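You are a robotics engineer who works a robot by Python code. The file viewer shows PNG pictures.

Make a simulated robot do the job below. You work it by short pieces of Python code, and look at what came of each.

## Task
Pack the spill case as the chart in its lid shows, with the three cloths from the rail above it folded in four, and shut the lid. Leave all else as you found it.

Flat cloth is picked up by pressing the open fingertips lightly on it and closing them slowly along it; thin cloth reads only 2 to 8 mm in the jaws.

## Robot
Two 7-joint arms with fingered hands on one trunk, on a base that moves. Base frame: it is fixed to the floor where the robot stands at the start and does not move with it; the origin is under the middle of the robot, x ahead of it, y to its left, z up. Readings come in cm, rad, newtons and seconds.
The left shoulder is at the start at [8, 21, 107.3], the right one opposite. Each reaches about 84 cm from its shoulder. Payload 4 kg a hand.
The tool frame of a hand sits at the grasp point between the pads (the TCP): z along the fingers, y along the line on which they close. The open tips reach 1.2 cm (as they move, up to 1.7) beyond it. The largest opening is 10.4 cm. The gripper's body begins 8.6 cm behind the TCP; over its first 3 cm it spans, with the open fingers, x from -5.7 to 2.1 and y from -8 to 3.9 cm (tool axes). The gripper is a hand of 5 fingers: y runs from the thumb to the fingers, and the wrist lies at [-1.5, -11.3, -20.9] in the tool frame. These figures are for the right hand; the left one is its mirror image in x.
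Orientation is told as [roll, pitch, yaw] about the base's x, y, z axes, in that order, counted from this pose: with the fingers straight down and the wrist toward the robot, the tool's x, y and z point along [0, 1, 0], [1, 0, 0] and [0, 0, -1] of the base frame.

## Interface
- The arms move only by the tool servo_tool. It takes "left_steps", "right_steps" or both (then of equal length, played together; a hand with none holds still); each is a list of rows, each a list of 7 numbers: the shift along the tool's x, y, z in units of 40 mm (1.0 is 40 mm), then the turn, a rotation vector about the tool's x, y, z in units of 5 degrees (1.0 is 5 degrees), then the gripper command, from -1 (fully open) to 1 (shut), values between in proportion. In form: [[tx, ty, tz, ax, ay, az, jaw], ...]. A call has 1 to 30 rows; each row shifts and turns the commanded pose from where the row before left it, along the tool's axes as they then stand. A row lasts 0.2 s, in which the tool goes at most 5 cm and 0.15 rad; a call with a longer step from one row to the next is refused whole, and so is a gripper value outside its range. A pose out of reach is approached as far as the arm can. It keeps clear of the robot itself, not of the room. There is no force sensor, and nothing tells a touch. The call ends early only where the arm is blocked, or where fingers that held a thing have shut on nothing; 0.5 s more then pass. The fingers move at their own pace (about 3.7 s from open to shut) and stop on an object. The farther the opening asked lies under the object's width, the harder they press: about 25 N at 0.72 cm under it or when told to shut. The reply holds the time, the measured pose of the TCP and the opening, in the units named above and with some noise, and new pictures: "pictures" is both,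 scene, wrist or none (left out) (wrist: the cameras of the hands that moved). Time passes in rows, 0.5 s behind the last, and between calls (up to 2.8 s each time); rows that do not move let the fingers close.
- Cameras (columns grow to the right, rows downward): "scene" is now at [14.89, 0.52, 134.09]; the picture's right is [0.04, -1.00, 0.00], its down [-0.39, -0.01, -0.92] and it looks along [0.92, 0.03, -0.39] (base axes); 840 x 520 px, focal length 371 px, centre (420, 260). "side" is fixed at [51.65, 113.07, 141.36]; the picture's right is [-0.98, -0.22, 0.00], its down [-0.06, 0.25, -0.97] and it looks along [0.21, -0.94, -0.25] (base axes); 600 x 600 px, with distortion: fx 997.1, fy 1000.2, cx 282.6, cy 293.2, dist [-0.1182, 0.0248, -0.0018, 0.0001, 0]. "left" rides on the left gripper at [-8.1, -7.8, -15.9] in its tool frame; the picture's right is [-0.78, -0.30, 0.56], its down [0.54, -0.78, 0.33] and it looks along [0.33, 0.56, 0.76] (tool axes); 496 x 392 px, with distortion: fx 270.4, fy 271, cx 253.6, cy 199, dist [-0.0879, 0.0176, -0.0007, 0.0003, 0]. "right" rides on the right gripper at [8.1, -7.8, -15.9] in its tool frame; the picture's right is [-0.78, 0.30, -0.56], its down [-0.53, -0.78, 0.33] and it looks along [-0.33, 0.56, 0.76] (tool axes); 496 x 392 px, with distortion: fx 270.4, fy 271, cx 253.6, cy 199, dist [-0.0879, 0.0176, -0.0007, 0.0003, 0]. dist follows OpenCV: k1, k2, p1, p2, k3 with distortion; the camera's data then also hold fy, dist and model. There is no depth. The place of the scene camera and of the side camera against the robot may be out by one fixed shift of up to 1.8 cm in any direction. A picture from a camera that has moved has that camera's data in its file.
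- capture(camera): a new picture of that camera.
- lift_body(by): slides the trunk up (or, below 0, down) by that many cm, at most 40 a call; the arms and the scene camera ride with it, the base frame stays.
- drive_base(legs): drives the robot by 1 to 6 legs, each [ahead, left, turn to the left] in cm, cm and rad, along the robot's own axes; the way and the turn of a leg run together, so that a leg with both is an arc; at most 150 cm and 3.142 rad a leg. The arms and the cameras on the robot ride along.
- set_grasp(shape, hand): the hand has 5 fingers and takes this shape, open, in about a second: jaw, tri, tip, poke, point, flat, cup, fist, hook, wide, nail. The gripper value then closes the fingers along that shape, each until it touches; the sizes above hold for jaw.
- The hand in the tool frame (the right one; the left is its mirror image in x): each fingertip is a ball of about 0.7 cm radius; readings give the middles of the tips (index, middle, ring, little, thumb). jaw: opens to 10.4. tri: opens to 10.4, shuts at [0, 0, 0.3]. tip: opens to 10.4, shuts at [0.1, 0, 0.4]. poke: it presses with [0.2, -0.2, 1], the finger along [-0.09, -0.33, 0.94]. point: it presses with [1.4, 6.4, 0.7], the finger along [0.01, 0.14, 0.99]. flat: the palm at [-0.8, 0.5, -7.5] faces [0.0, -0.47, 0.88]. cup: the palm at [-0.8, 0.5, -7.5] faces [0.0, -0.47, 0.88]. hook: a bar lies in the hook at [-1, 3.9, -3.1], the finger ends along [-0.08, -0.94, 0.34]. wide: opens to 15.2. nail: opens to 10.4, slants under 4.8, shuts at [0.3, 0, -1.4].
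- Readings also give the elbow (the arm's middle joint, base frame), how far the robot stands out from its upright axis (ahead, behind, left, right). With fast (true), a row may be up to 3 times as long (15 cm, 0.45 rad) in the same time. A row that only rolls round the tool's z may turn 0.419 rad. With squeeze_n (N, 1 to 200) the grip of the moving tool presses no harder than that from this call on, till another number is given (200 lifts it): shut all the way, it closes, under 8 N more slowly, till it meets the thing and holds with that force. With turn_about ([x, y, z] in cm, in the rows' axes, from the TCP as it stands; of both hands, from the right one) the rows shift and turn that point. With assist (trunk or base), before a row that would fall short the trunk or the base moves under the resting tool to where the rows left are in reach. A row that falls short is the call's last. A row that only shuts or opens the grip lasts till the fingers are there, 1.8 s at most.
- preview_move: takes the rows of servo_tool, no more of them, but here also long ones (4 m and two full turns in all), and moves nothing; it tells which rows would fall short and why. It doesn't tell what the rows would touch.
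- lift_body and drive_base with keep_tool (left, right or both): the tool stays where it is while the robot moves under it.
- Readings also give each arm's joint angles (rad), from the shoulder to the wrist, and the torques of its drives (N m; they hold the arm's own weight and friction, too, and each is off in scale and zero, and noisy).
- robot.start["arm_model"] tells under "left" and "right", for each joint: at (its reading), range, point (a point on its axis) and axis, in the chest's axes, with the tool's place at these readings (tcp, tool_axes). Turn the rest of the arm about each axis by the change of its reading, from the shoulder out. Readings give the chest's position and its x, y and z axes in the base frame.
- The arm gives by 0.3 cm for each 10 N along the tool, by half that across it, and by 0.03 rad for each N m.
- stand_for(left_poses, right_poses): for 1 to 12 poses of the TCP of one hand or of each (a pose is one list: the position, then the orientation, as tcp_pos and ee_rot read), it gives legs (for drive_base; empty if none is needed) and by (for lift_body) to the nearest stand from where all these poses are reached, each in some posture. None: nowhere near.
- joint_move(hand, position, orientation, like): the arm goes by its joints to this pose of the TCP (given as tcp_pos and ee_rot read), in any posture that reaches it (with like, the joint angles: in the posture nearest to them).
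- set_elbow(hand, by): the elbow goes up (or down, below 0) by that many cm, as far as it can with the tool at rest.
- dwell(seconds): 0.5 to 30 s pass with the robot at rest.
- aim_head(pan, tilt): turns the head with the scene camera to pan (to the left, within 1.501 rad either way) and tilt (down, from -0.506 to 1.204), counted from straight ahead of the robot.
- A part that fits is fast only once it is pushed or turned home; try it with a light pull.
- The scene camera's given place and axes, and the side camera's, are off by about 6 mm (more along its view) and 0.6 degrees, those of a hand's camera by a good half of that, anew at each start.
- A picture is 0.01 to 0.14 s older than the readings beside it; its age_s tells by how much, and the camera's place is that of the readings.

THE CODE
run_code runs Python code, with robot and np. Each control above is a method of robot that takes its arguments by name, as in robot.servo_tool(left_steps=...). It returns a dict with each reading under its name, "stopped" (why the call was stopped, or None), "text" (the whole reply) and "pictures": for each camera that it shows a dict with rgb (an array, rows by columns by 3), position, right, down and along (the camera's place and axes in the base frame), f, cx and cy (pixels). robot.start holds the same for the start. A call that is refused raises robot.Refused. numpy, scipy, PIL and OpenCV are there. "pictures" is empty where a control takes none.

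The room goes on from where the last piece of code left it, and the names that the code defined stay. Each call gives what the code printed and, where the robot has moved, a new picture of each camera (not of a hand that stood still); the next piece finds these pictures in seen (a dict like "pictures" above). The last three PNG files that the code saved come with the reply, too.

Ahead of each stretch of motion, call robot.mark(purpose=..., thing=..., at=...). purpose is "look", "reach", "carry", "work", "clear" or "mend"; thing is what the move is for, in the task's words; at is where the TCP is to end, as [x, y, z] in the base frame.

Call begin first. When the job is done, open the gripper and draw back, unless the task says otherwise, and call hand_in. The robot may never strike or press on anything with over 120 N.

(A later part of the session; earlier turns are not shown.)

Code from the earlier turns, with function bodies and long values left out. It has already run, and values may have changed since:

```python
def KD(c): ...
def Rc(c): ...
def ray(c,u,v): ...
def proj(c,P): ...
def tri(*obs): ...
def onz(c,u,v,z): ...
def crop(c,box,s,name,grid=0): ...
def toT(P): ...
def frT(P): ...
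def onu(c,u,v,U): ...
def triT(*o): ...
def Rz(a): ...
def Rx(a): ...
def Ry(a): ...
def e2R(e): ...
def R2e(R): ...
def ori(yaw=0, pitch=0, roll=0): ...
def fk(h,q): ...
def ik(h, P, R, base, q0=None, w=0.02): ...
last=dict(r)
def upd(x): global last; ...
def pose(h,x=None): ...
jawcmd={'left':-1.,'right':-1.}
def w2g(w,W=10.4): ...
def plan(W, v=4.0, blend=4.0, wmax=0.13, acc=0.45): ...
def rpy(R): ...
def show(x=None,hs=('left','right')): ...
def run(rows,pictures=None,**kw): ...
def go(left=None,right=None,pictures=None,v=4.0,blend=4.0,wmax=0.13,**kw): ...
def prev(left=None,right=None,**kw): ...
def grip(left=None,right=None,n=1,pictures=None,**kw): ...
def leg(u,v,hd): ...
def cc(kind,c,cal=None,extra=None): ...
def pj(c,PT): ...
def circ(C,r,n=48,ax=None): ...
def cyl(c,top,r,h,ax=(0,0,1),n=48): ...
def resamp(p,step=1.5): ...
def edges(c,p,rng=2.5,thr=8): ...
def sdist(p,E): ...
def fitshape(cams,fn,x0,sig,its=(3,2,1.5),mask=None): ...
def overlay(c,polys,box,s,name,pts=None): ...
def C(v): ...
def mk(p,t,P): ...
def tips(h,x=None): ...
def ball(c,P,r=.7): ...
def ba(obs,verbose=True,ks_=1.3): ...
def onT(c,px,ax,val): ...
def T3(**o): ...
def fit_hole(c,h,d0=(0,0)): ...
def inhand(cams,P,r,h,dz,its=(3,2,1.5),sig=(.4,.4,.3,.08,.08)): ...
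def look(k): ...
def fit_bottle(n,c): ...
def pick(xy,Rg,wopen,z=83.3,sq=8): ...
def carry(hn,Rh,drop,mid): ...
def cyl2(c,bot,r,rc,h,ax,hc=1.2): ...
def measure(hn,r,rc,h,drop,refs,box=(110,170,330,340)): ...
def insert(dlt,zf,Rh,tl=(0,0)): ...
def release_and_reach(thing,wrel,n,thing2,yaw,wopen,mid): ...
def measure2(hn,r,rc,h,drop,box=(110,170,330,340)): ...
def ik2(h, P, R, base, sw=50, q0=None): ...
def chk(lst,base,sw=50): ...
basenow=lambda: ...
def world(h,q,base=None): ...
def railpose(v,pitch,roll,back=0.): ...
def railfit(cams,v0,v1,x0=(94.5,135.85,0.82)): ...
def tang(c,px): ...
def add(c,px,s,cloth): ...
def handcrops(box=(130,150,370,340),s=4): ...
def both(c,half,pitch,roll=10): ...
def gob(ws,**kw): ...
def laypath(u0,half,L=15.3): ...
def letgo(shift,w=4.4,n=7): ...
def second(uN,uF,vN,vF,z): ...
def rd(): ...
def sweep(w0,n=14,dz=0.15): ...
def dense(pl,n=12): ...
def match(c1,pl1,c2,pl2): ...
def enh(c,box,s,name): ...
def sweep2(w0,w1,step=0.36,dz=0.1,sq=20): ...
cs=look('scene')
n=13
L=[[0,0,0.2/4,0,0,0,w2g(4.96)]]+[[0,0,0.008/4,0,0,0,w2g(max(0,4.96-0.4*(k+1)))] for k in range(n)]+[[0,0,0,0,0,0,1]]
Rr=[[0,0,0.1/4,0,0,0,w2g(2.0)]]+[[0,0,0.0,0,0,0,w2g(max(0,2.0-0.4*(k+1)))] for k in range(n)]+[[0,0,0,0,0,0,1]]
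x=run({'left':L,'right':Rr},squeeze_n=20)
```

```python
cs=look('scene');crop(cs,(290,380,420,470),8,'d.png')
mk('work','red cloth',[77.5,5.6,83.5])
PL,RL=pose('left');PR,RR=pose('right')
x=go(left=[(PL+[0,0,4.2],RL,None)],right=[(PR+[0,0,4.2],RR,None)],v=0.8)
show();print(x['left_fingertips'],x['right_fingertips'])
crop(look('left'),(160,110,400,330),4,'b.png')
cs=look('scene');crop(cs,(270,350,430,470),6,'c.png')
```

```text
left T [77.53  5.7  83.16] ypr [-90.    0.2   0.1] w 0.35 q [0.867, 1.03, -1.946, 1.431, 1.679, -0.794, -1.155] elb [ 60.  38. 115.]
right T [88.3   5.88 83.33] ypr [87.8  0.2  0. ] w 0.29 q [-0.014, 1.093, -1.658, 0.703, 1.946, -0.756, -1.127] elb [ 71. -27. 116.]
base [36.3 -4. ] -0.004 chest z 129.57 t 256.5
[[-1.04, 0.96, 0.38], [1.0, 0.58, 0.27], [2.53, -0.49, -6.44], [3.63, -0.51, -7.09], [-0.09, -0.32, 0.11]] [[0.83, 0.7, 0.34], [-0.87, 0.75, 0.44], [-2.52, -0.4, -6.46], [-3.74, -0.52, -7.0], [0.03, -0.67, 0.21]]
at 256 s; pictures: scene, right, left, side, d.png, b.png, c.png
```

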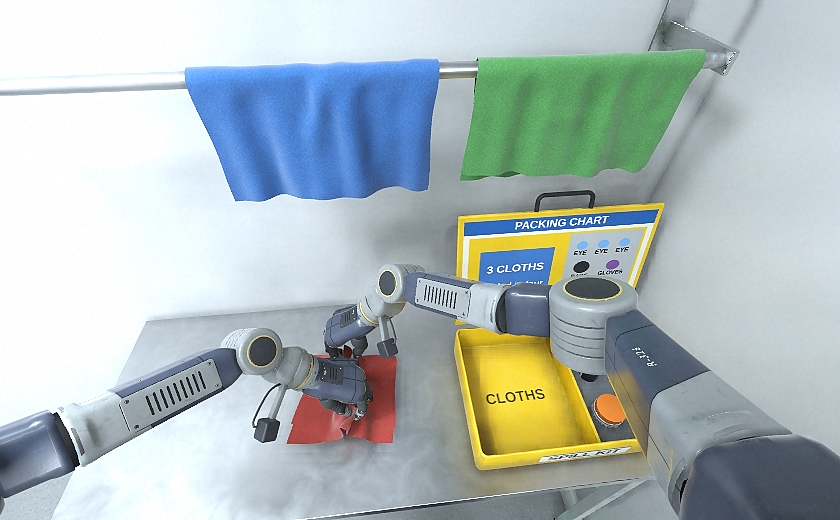

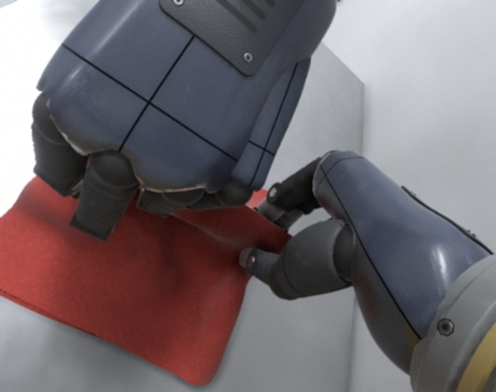

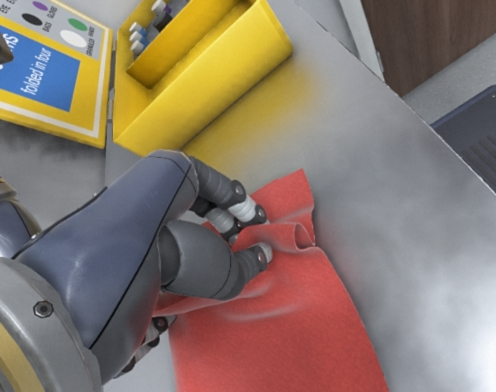

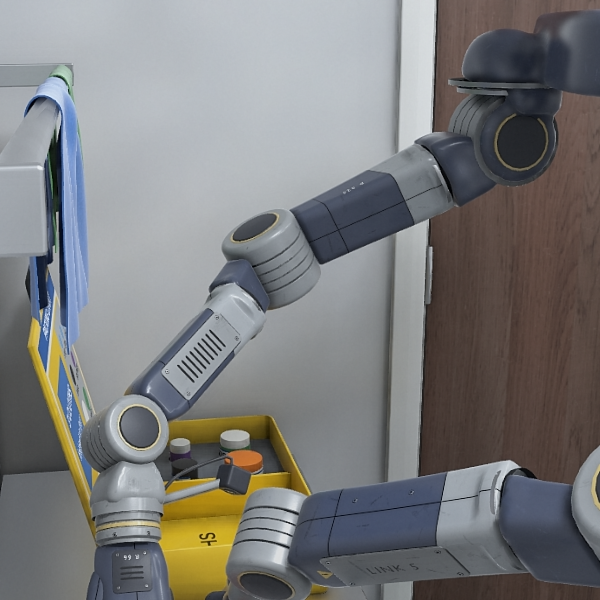

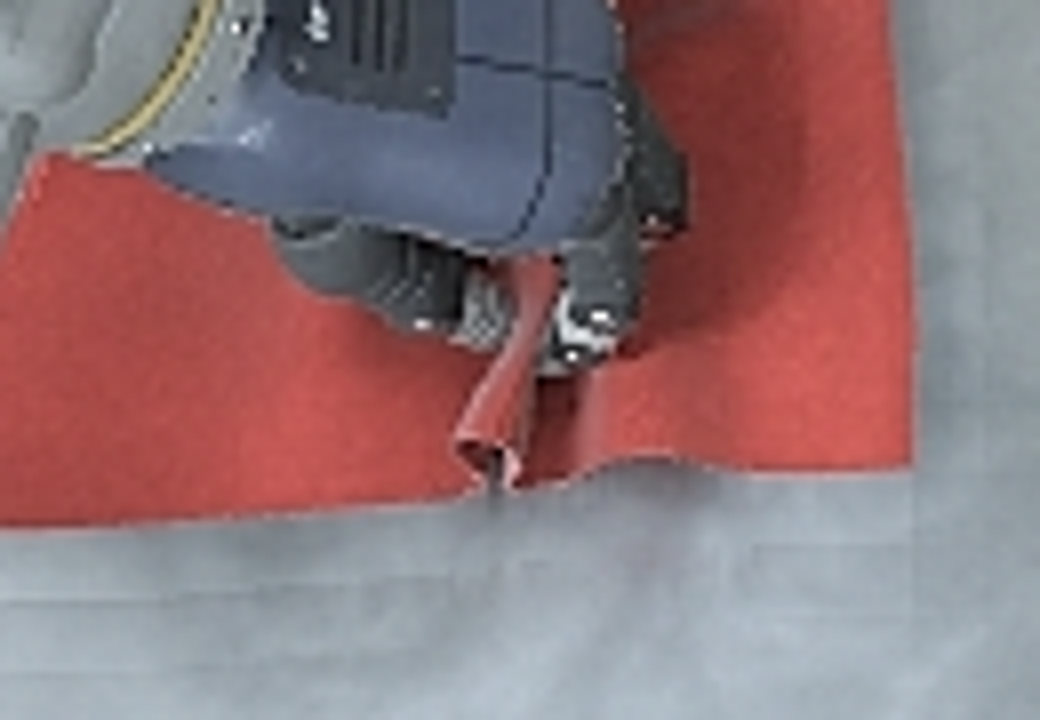

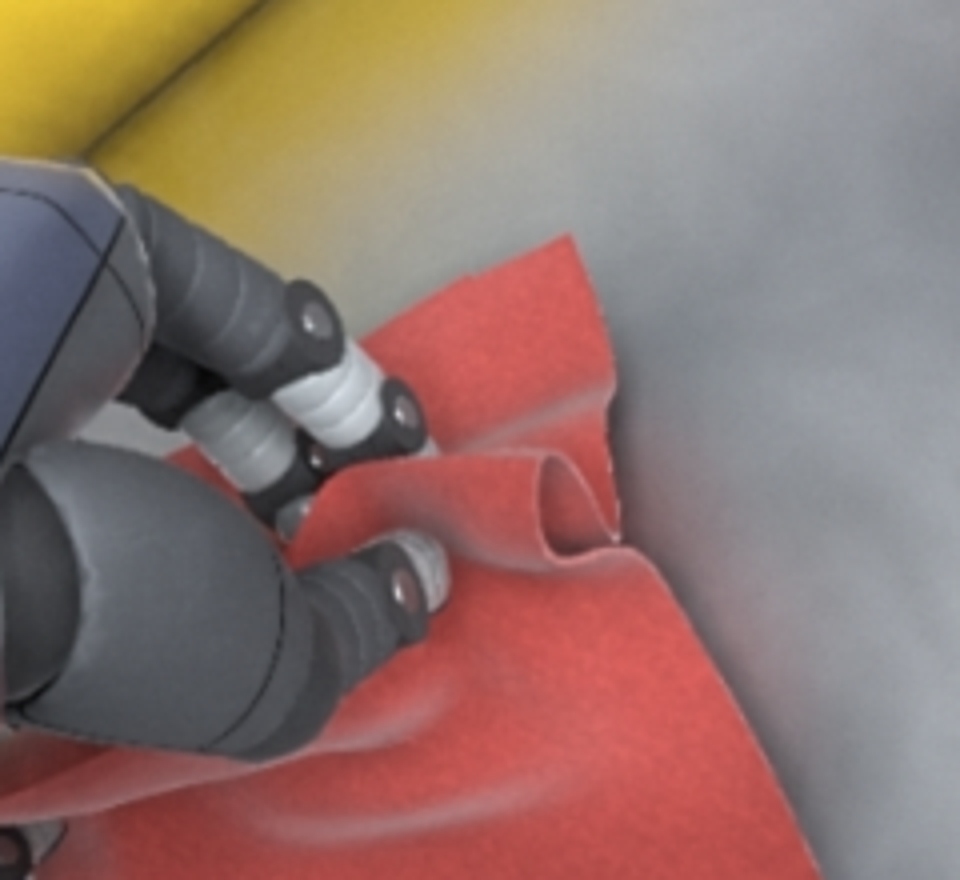

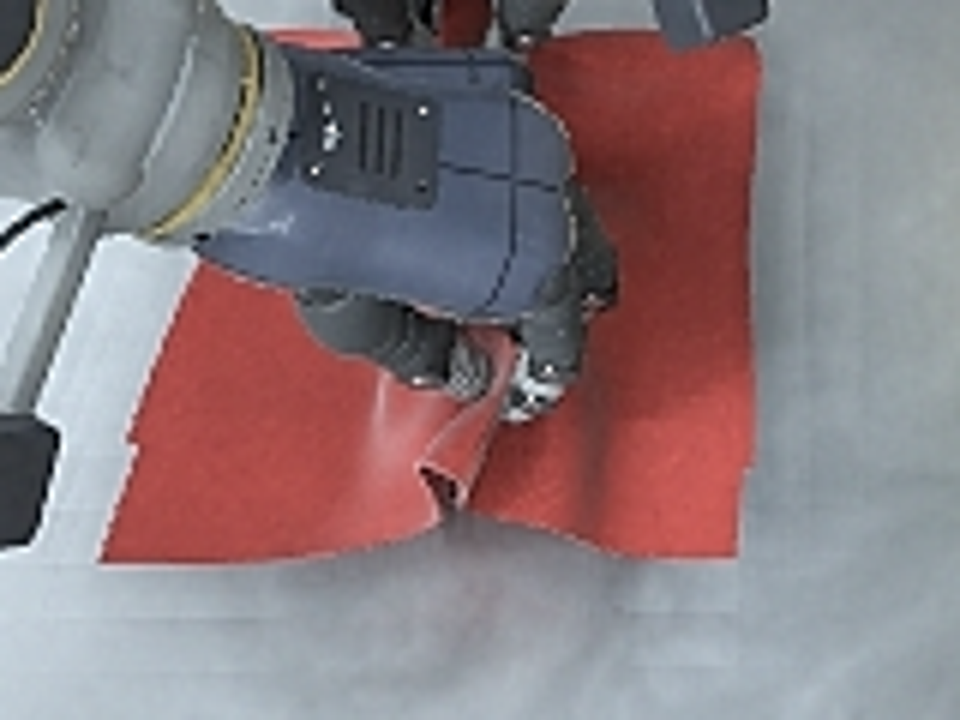

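```python
def cp(x,y,box,s): return (box[0]+x/s-.5,box[1]+y/s-.5)
B=(270,350,430,470)
for nm,(a,b) in dict(topNL=(102,561),lowNL=(127,441),topNR=(738,556),lowNR=(755,465),farR=(760,40)).items():
    print(nm,onT(cs,cp(a,b,B,6),2,78.4).round(1))
cl=look('left')
B2=(160,110,400,330)
for nm,(a,b) in dict(topNR=(571,235),lowNR=(470,274)).items():
    print(nm,onT(cl,cp(a,b,B2,4),2,78.4).round(1))
cr=look('right');crop(cr,(0,150,300,392),3,'a.png')
crop(cl,(220,180,340,290),8,'b.png')
```

```text
topNL [74.8 18.  78.4]
lowNL [78.4 17.8 78.4]
topNR [72.8 -1.6 78.4]
lowNR [75.5 -2.3 78.4]
farR [90.5 -3.4 78.4]
topNR [72.9 -1.4 78.4]
lowNR [75.4 -2.1 78.4]
at 256 s; pictures: a.png, b.png
```

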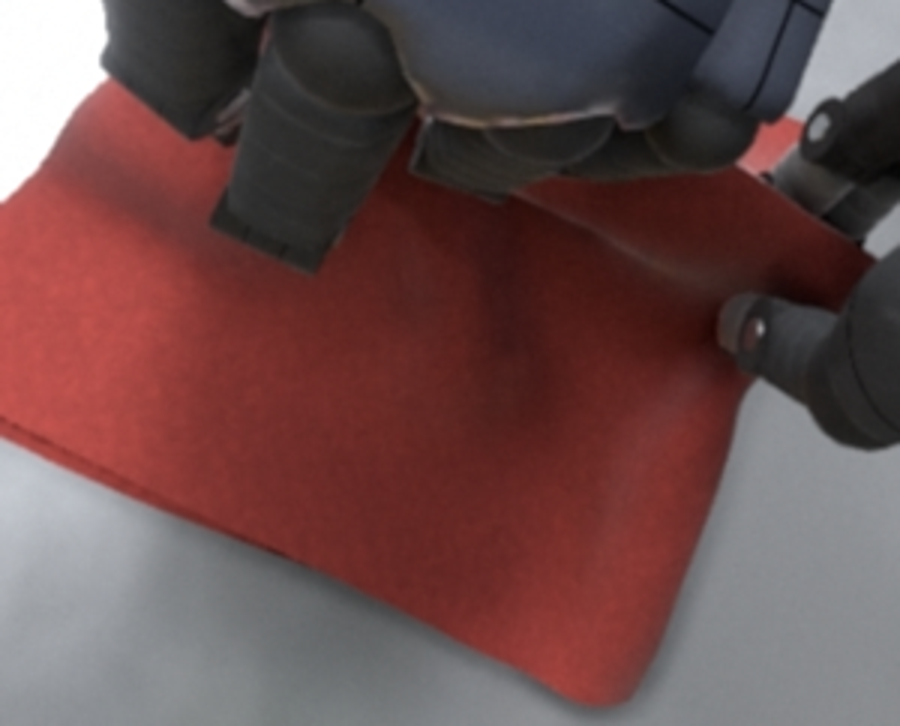

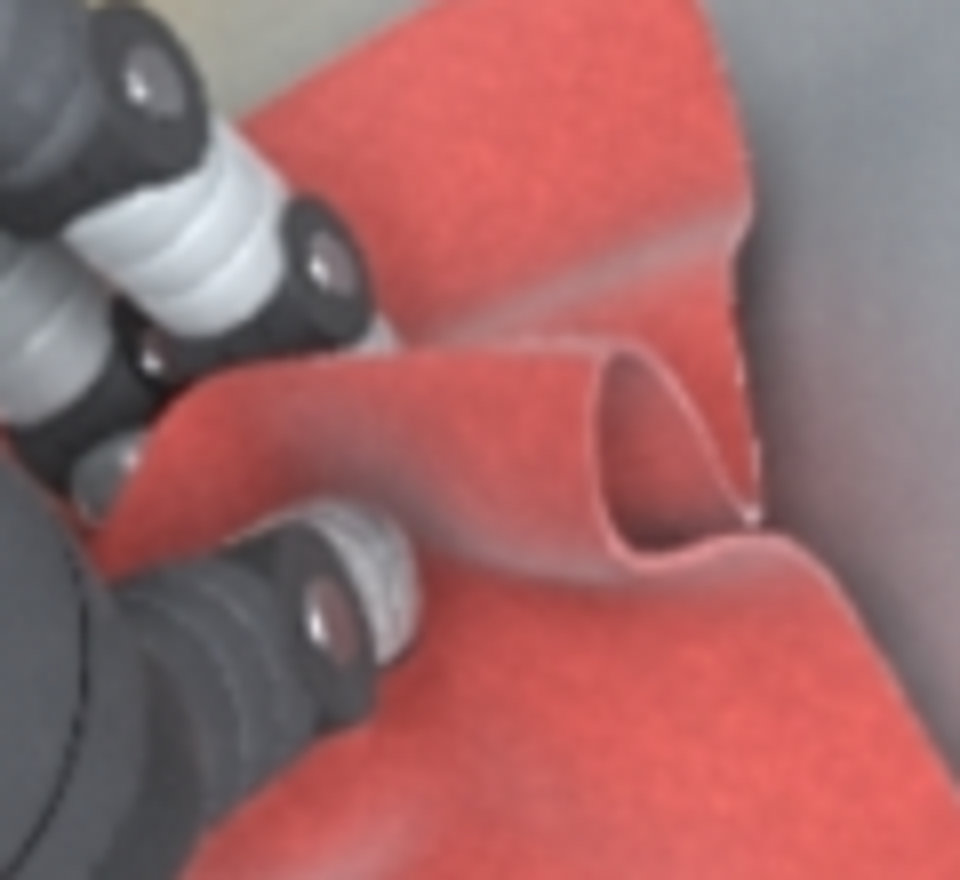

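```python
crop(cs,(280,320,420,400),7,'c.png',grid=10)
crop(cr,(200,140,340,290),6,'a.png',grid=10)
crop(cl,(100,260,300,392),5,'b.png',grid=20)
```

```text
at 256 s; pictures: c.png, a.png, b.png
```

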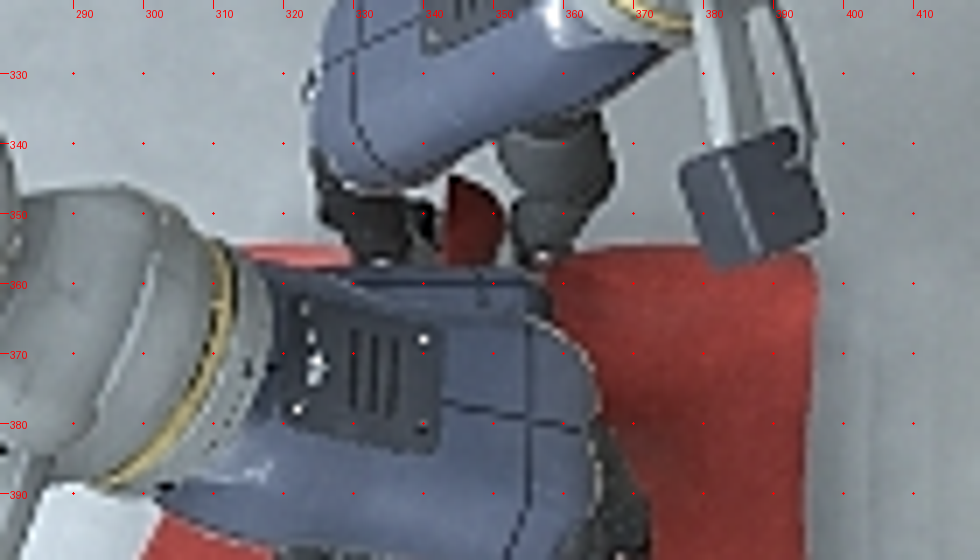

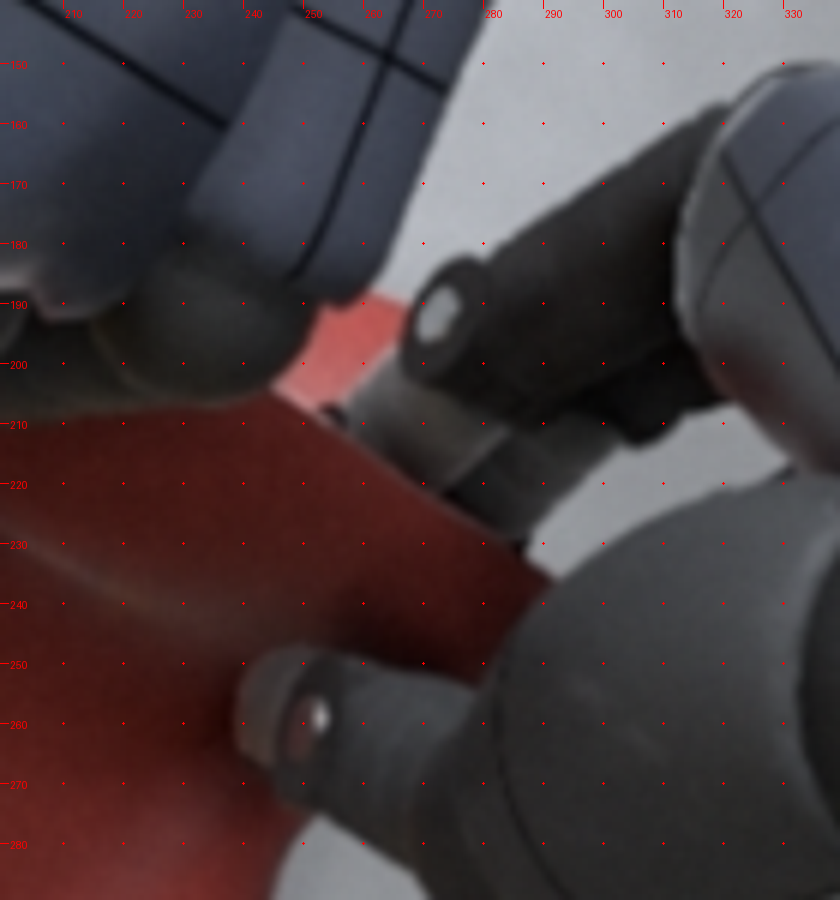

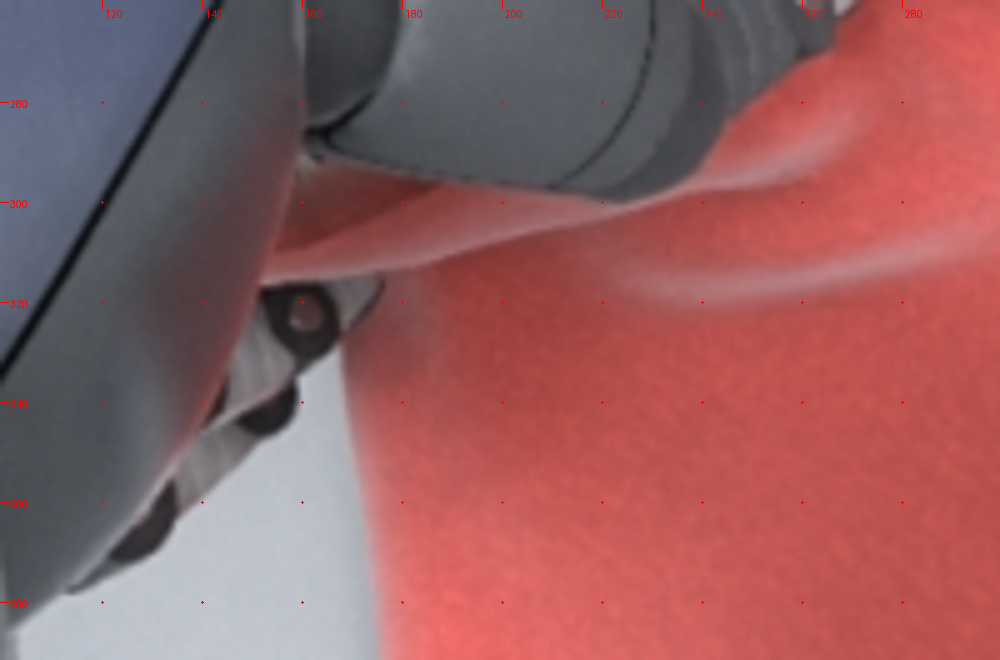

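```python
for p in [(286.6,443),(291,423),(299,399),(302.5,393),(396.4,361),(394.3,385),(395.5,410),(395.4,427),(392.5,442)]:
    print(p,onT(cs,p,2,78.4).round(1))
for p in [(0,300),(100,343),(205,386),(228,365),(245,290)]:
    print(p,onT(cr,p,2,78.4).round(1))
print(triT((cs,396,358),(cr,208,385)))
```

```text
(286.6, 443) [74.8 18.  78.4]
(291, 423) [78.4 17.7 78.4]
(299, 399) [83.  16.7 78.4]
(302.5, 393) [84.2 16.2 78.4]
(396.4, 361) [89.4 -3.3 78.4]
(394.3, 385) [83.9 -2.6 78.4]
(395.5, 410) [78.7 -2.5 78.4]
(395.4, 427) [75.5 -2.3 78.4]
(392.5, 442) [72.8 -1.6 78.4]
(0, 300) [76.  -2.4 78.4]
(100, 343) [82.2 -2.7 78.4]
(205, 386) [90.3 -3.2 78.4]
(228, 365) [91.7 -1.5 78.4]
(245, 290) [91.3  4.5 78.4]
(array([92.1, -3.3, 75.1]), [0.12, 0.12])
at 256 s; pictures: none, as the robot has not moved
```

```python
mk('mend','red cloth',[77.9,7.2,79.9])
PL,RL=pose('left');PR,RR=pose('right')
L=[(np.array([77.55,5.7,79.75]),RL,0.0),(np.array([77.9,7.3,79.95]),RL,4.8)]
Rr=[(np.array([88.3,5.9,79.65]),RR,0.0),(np.array([88.3,5.9,79.65]),RR,0.0)]
x=prev(left=L,right=Rr,v=1.0,blend=0.2)
rows=plan({'left':L,'right':Rr},1.0,0.2,0.13)
print(np.round(rows['left'],2))
```

```text
6 rows: every row is in reach
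left fingertips at the last pose, as now bent (base frame): [[68.0, 36.5, 79.5], [69.7, 37.6, 79.7], [70.6, 39.3, 86.4], [71.7, 39.7, 87.0], [68.2, 38.0, 79.8]]
right fingertips at the last pose, as now bent (base frame): [[77.6, 41.0, 79.4], [79.2, 41.7, 79.3], [81.1, 41.1, 86.2], [82.3, 41.5, 86.7], [78.9, 40.0, 79.5]]
[[ 0.   -0.    0.18  0.    0.    0.    1.  ]
 [ 0.   -0.    0.21  0.    0.    0.    1.  ]
 [ 0.   -0.    0.21  0.    0.    0.    1.  ]
 [ 0.   -0.    0.21  0.    0.   -0.    1.  ]
 [ 0.05 -0.21  0.01 -0.   -0.    0.    0.51]
 [ 0.04 -0.19 -0.02  0.    0.    0.    0.08]]
at 256 s; pictures: scene, side
```

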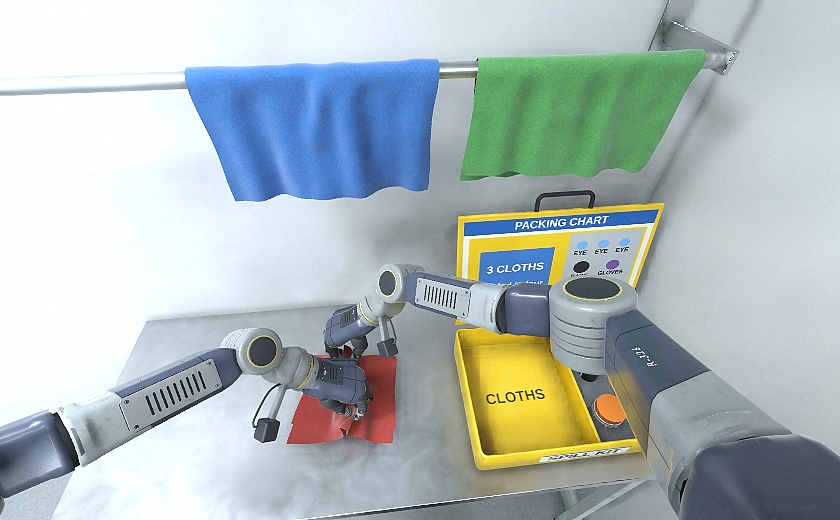

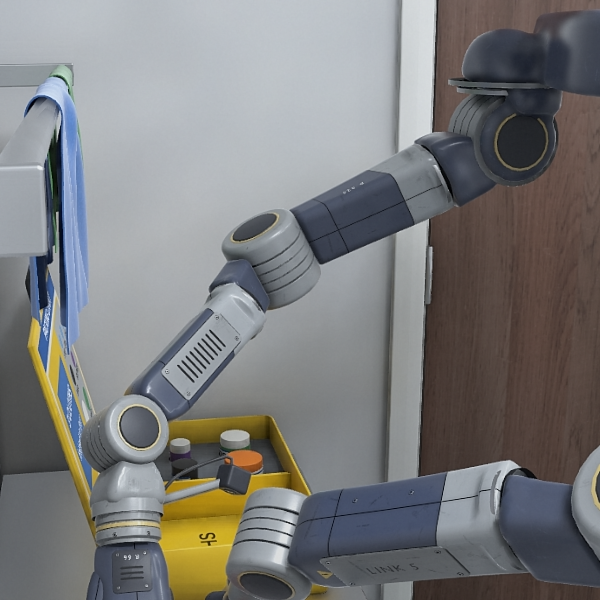

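```python
def rel(h,d):
    P,R=pose(h);return list(map(float,R.T@frT(d)/4))
L=[rel('left',[0,0,-3.45/4])+[0,0,0,1]]*4+[rel('left',[0.4/9,1.6/9,0.15/9])+[0,0,0,w2g(min(4.8,0.6*(k+2)))] for k in range(9)]
Rr=[rel('right',[0,0,-3.7/4])+[0,0,0,1]]*4+[[0,0,0,0,0,0,1]]*9
x=run({'left':L,'right':Rr})
show();print(x['left_fingertips'])
cl=look('left');crop(cl,(160,110,400,330),4,'b.png')
cs=look('scene');crop(cs,(270,350,430,470),6,'c.png',grid=10)
cr=look('right');crop(cr,(0,150,300,392),3,'a.png')
```

```text
left T [77.9   7.34 79.89] ypr [-90.    0.2   0.1] w 4.64 q [0.881, 0.963, -1.946, 1.319, 1.71, -0.801, -1.295] elb [ 59.  38. 113.]
right T [88.33  5.91 79.72] ypr [87.8  0.2  0. ] w 0.29 q [-0.094, 1.031, -1.621, 0.545, 2.019, -0.745, -1.271] elb [ 70. -25. 114.]
base [36.3 -4. ] -0.004 chest z 129.5 t 259.4
[[-0.97, 3.12, 0.39], [0.82, 3.16, 0.42], [2.54, -0.76, -5.5], [3.59, -0.83, -6.17], [0.13, -3.05, 0.23]]
at 260 s; pictures: scene, right, left, side, b.png, c.png, a.png
```

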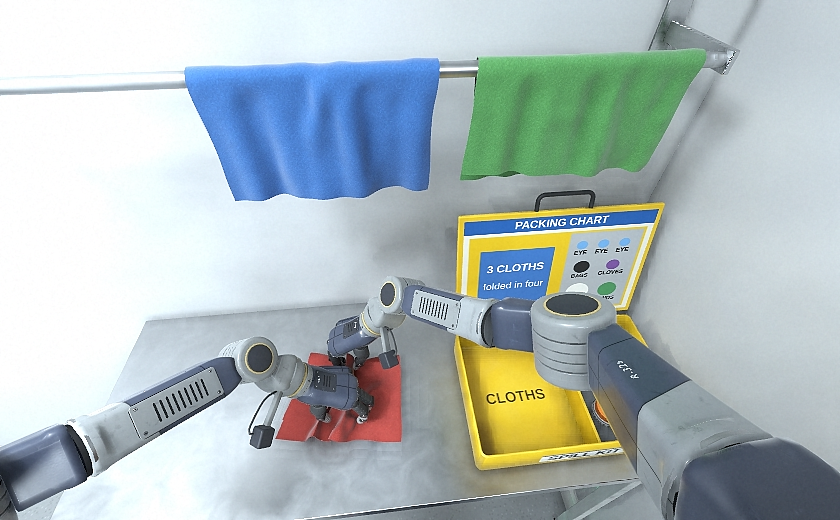

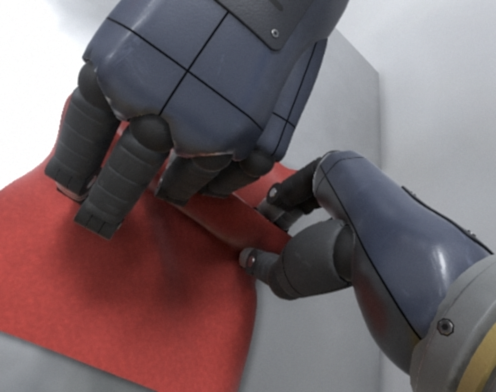

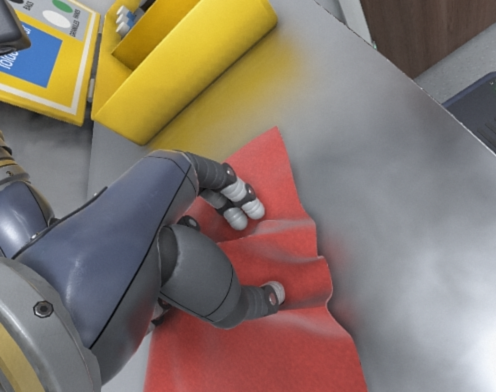

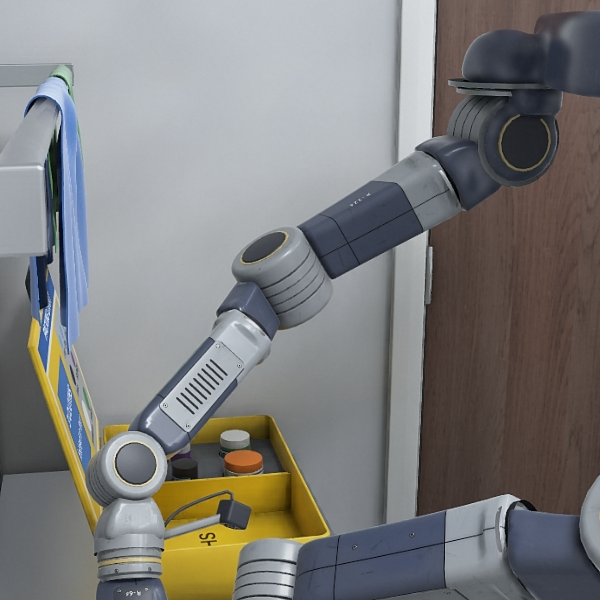

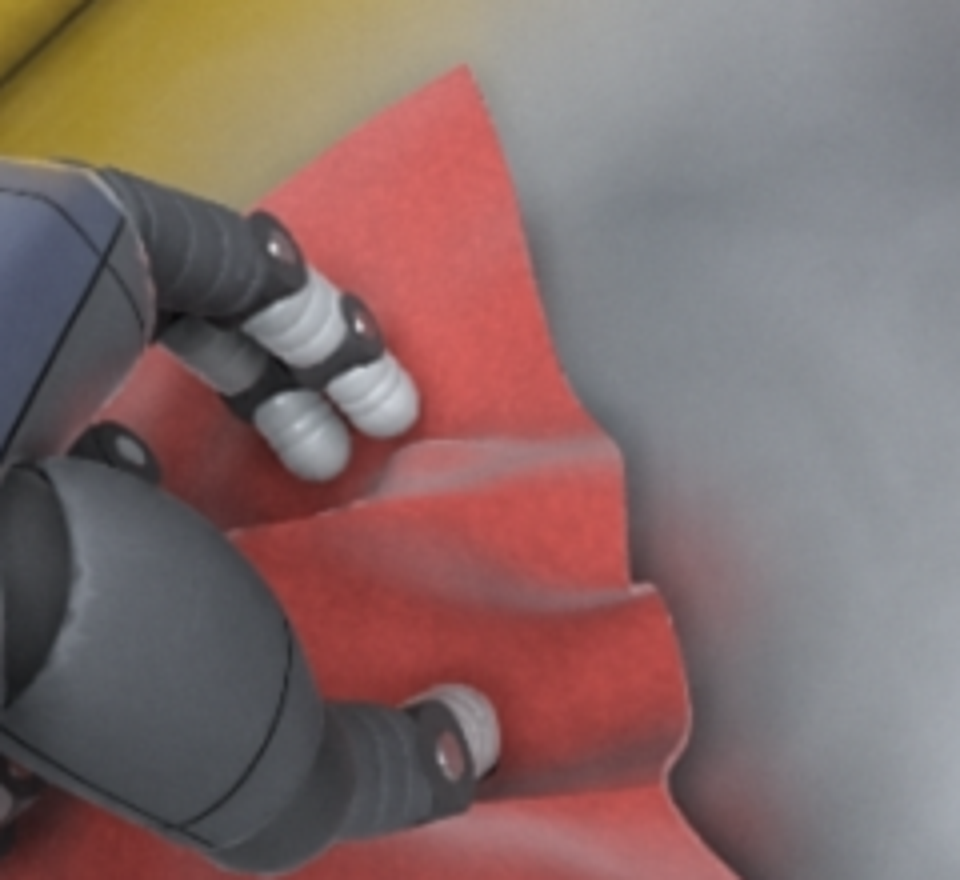

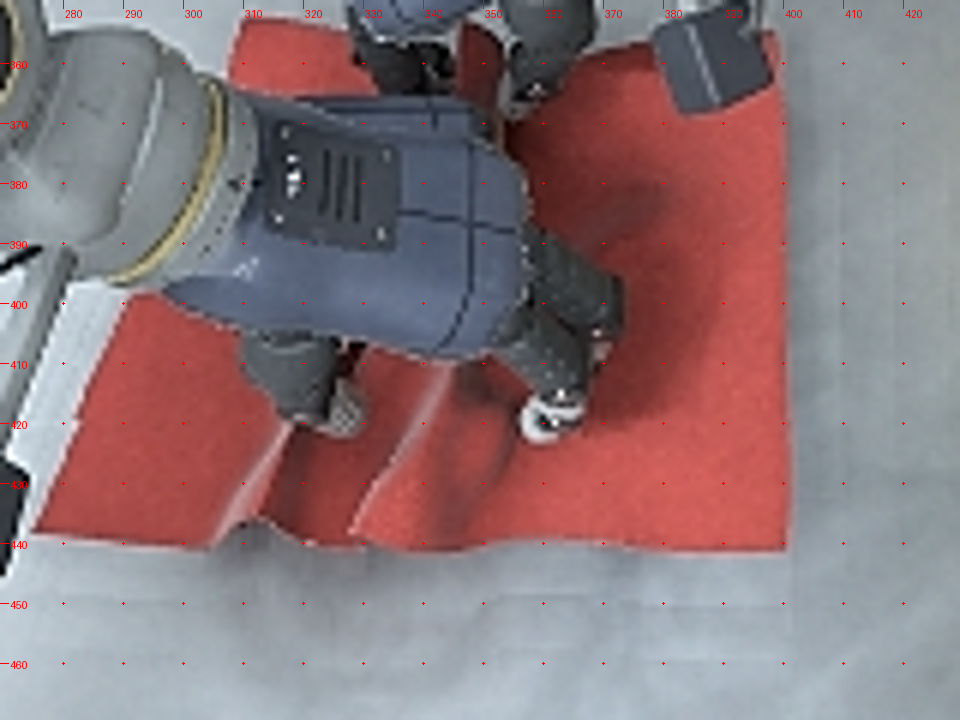

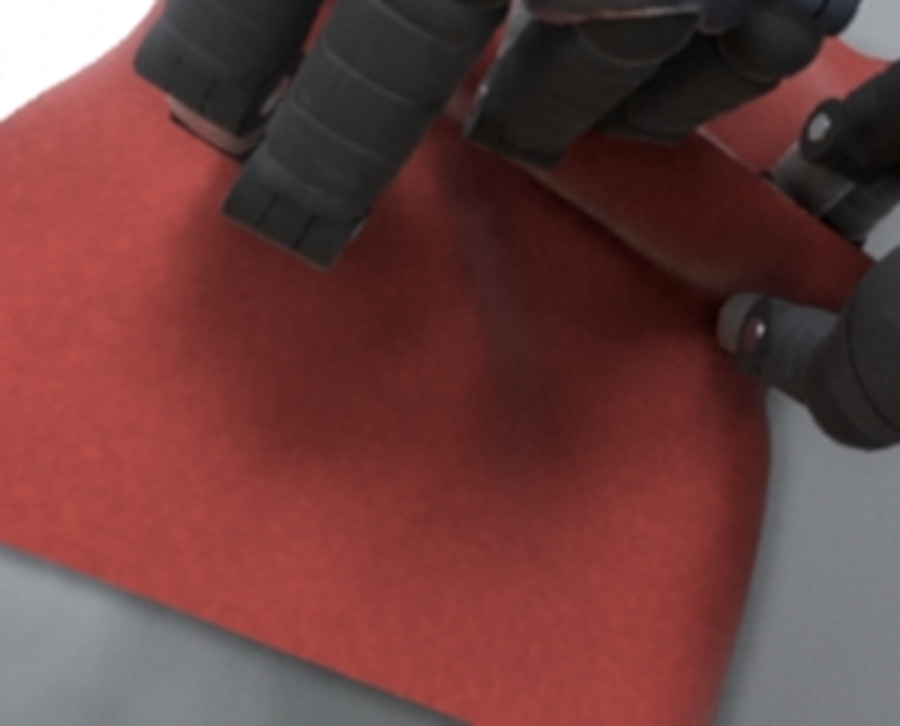

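```python
for p in [(274.5,438),(283,415),(290,399),(309.5,352.5),(401,441),(401,415),(400.5,390),(398.5,354.5),(304,441),(311,436),(321,440.5),(328,438),(345,441)]:
    print(p,onT(cs,p,2,78.4).round(1))
print(tips('left'))
print(triT((cs,311,436),(cl,326.5,304.5)),triT((cs,328,438),(cl,322.5,256.5)))
crop(cl,(220,250,400,392),5,'b.png',grid=10)
```

```text
(274.5, 438) [75.9 20.4 78.4]
(283, 415) [80.1 19.4 78.4]
(290, 399) [83.2 18.5 78.4]
(309.5, 352.5) [93.4 15.7 78.4]
(401, 441) [72.8 -3.2 78.4]
(401, 415) [77.6 -3.5 78.4]
(400.5, 390) [82.7 -3.8 78.4]
(398.5, 354.5) [90.9 -3.9 78.4]
(304, 441) [74.7 14.8 78.4]
(311, 436) [75.5 13.6 78.4]
(321, 440.5) [74.5 11.7 78.4]
(328, 438) [74.8 10.4 78.4]
(345, 441) [73.9  7.2 78.4]
[[76.93072538  4.21476821 79.51054388]
 [78.72077359  4.17429826 79.48428415]
 [80.42973334  8.11761257 85.39198496]
 [81.47840602  8.19008681 86.06379825]
 [78.03165994 10.38514354 79.64806233]]
(array([74.3, 12.8, 81.7]), [0.01, 0.01]) (array([74. , 10. , 80.3]), [0.16, 0.16])
at 260 s; pictures: b.png
```

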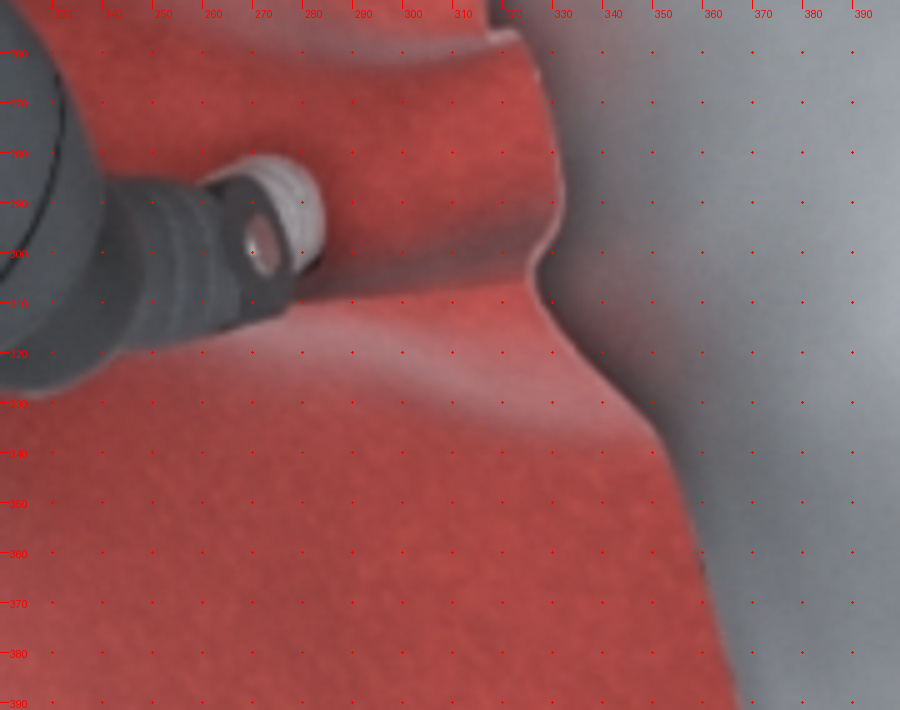

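```python
crop(cs,(295,400,375,450),12,'c.png',grid=5)
for px in [(326.5,304.5),(303,307),(280,309.5)]:
    for z in (79.5,80.5,81.5):
        P=onT(cl,px,2,z);print(px,z,P.round(1),np.round(pj(cs,P),1))
for px in [(350,336),(305,328),(275,322),(332,288)]:
    print('foot',px,onT(cl,px,2,78.4).round(1))
```

```text
(326.5, 304.5) 79.5 [75.  12.4 79.5] [[315.9 435.9]]
(326.5, 304.5) 80.5 [74.7 12.6 80.5] [[313.7 435.9]]
(326.5, 304.5) 81.5 [74.4 12.8 81.5] [[311.4 435.9]]
(303, 307) 79.5 [76.5 12.  79.5] [[318.9 427.7]]
(303, 307) 80.5 [76.1 12.2 80.5] [[316.6 428.1]]
(303, 307) 81.5 [75.6 12.4 81.5] [[314.2 428.5]]
(280, 309.5) 79.5 [78.  11.5 79.5] [[322.  419.3]]
(280, 309.5) 80.5 [77.5 11.8 80.5] [[319.6 420.1]]
(280, 309.5) 81.5 [77.  12.  81.5] [[317.1 420.9]]
foot (350, 336) [74.9 14.4 78.4]
foot (305, 328) [77.3 13.  78.4]
foot (275, 322) [79.2 11.9 78.4]
foot (332, 288) [74.6 11.5 78.4]
at 260 s; pictures: c.png
```

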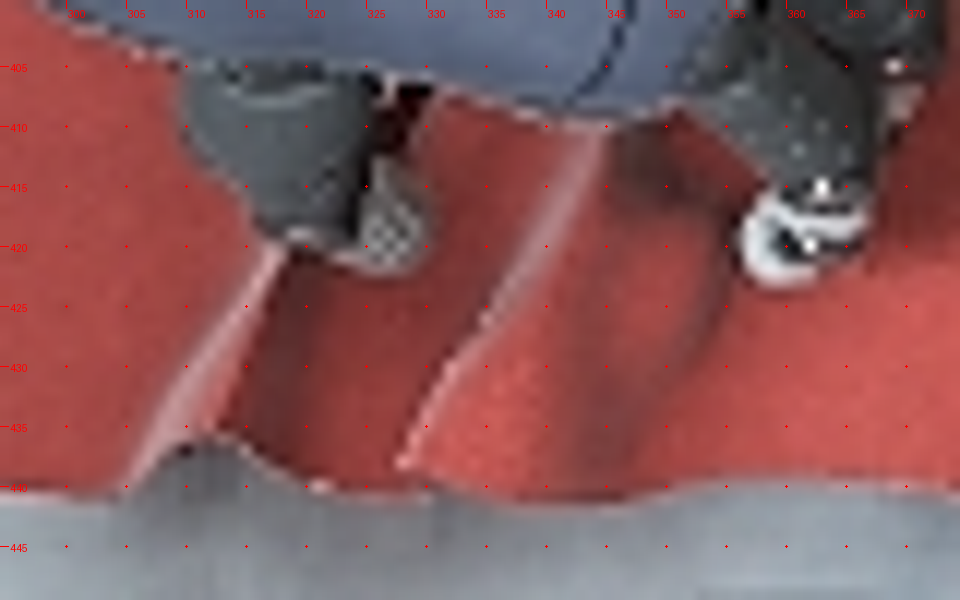

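```python
mk('mend','red cloth',[77.6,3.0,79.2])
n=17
L=[rel('left',[0,0,-0.75])+[0,0,0,w2g(4.7)]]+[rel('left',[-0.3/n,-4.3/n,0])+[0,0,0,w2g(4.7+3.5*(k+1)/n)] for k in range(n)]
Rr=[rel('right',[0,0,-0.55])+[0,0,0,1]]+[rel('right',[0,-0.2/n,0])+[0,0,0,w2g(9.0*(k+1)/n)] for k in range(n)]
x=run({'left':L,'right':Rr})
show();print(x['left_fingertips'],x['right_fingertips'])
cl=look('left');crop(cl,(160,110,400,330),4,'b.png')
cs=look('scene');crop(cs,(260,340,440,470),6,'c.png',grid=10)
cr=look('right');crop(cr,(0,150,340,392),3,'a.png')
```

```text
left T [77.63  3.06 79.3 ] ypr [-89.9   0.2   0.1] w 7.87 q [0.764, 0.937, -1.939, 1.304, 1.656, -0.737, -1.185] elb [ 61.  35. 112.]
right T [88.27  5.8  79.25] ypr [87.8  0.2  0.1] w 9.18 q [-0.105, 1.019, -1.607, 0.518, 2.025, -0.749, -1.293] elb [ 70. -24. 114.]
base [36.3 -4. ] -0.004 chest z 129.53 t 263.6
[[-0.96, 4.79, 0.38], [0.88, 4.53, 0.38], [2.5, -0.67, -5.55], [3.59, -0.83, -6.17], [0.0, -4.75, 0.32]] [[0.92, 5.13, 0.46], [-0.86, 5.62, 0.38], [-2.49, -0.77, -5.54], [-3.56, -0.82, -6.2], [0.02, -5.06, 0.28]]
at 265 s; pictures: scene, right, left, side, b.png, c.png, a.png
```

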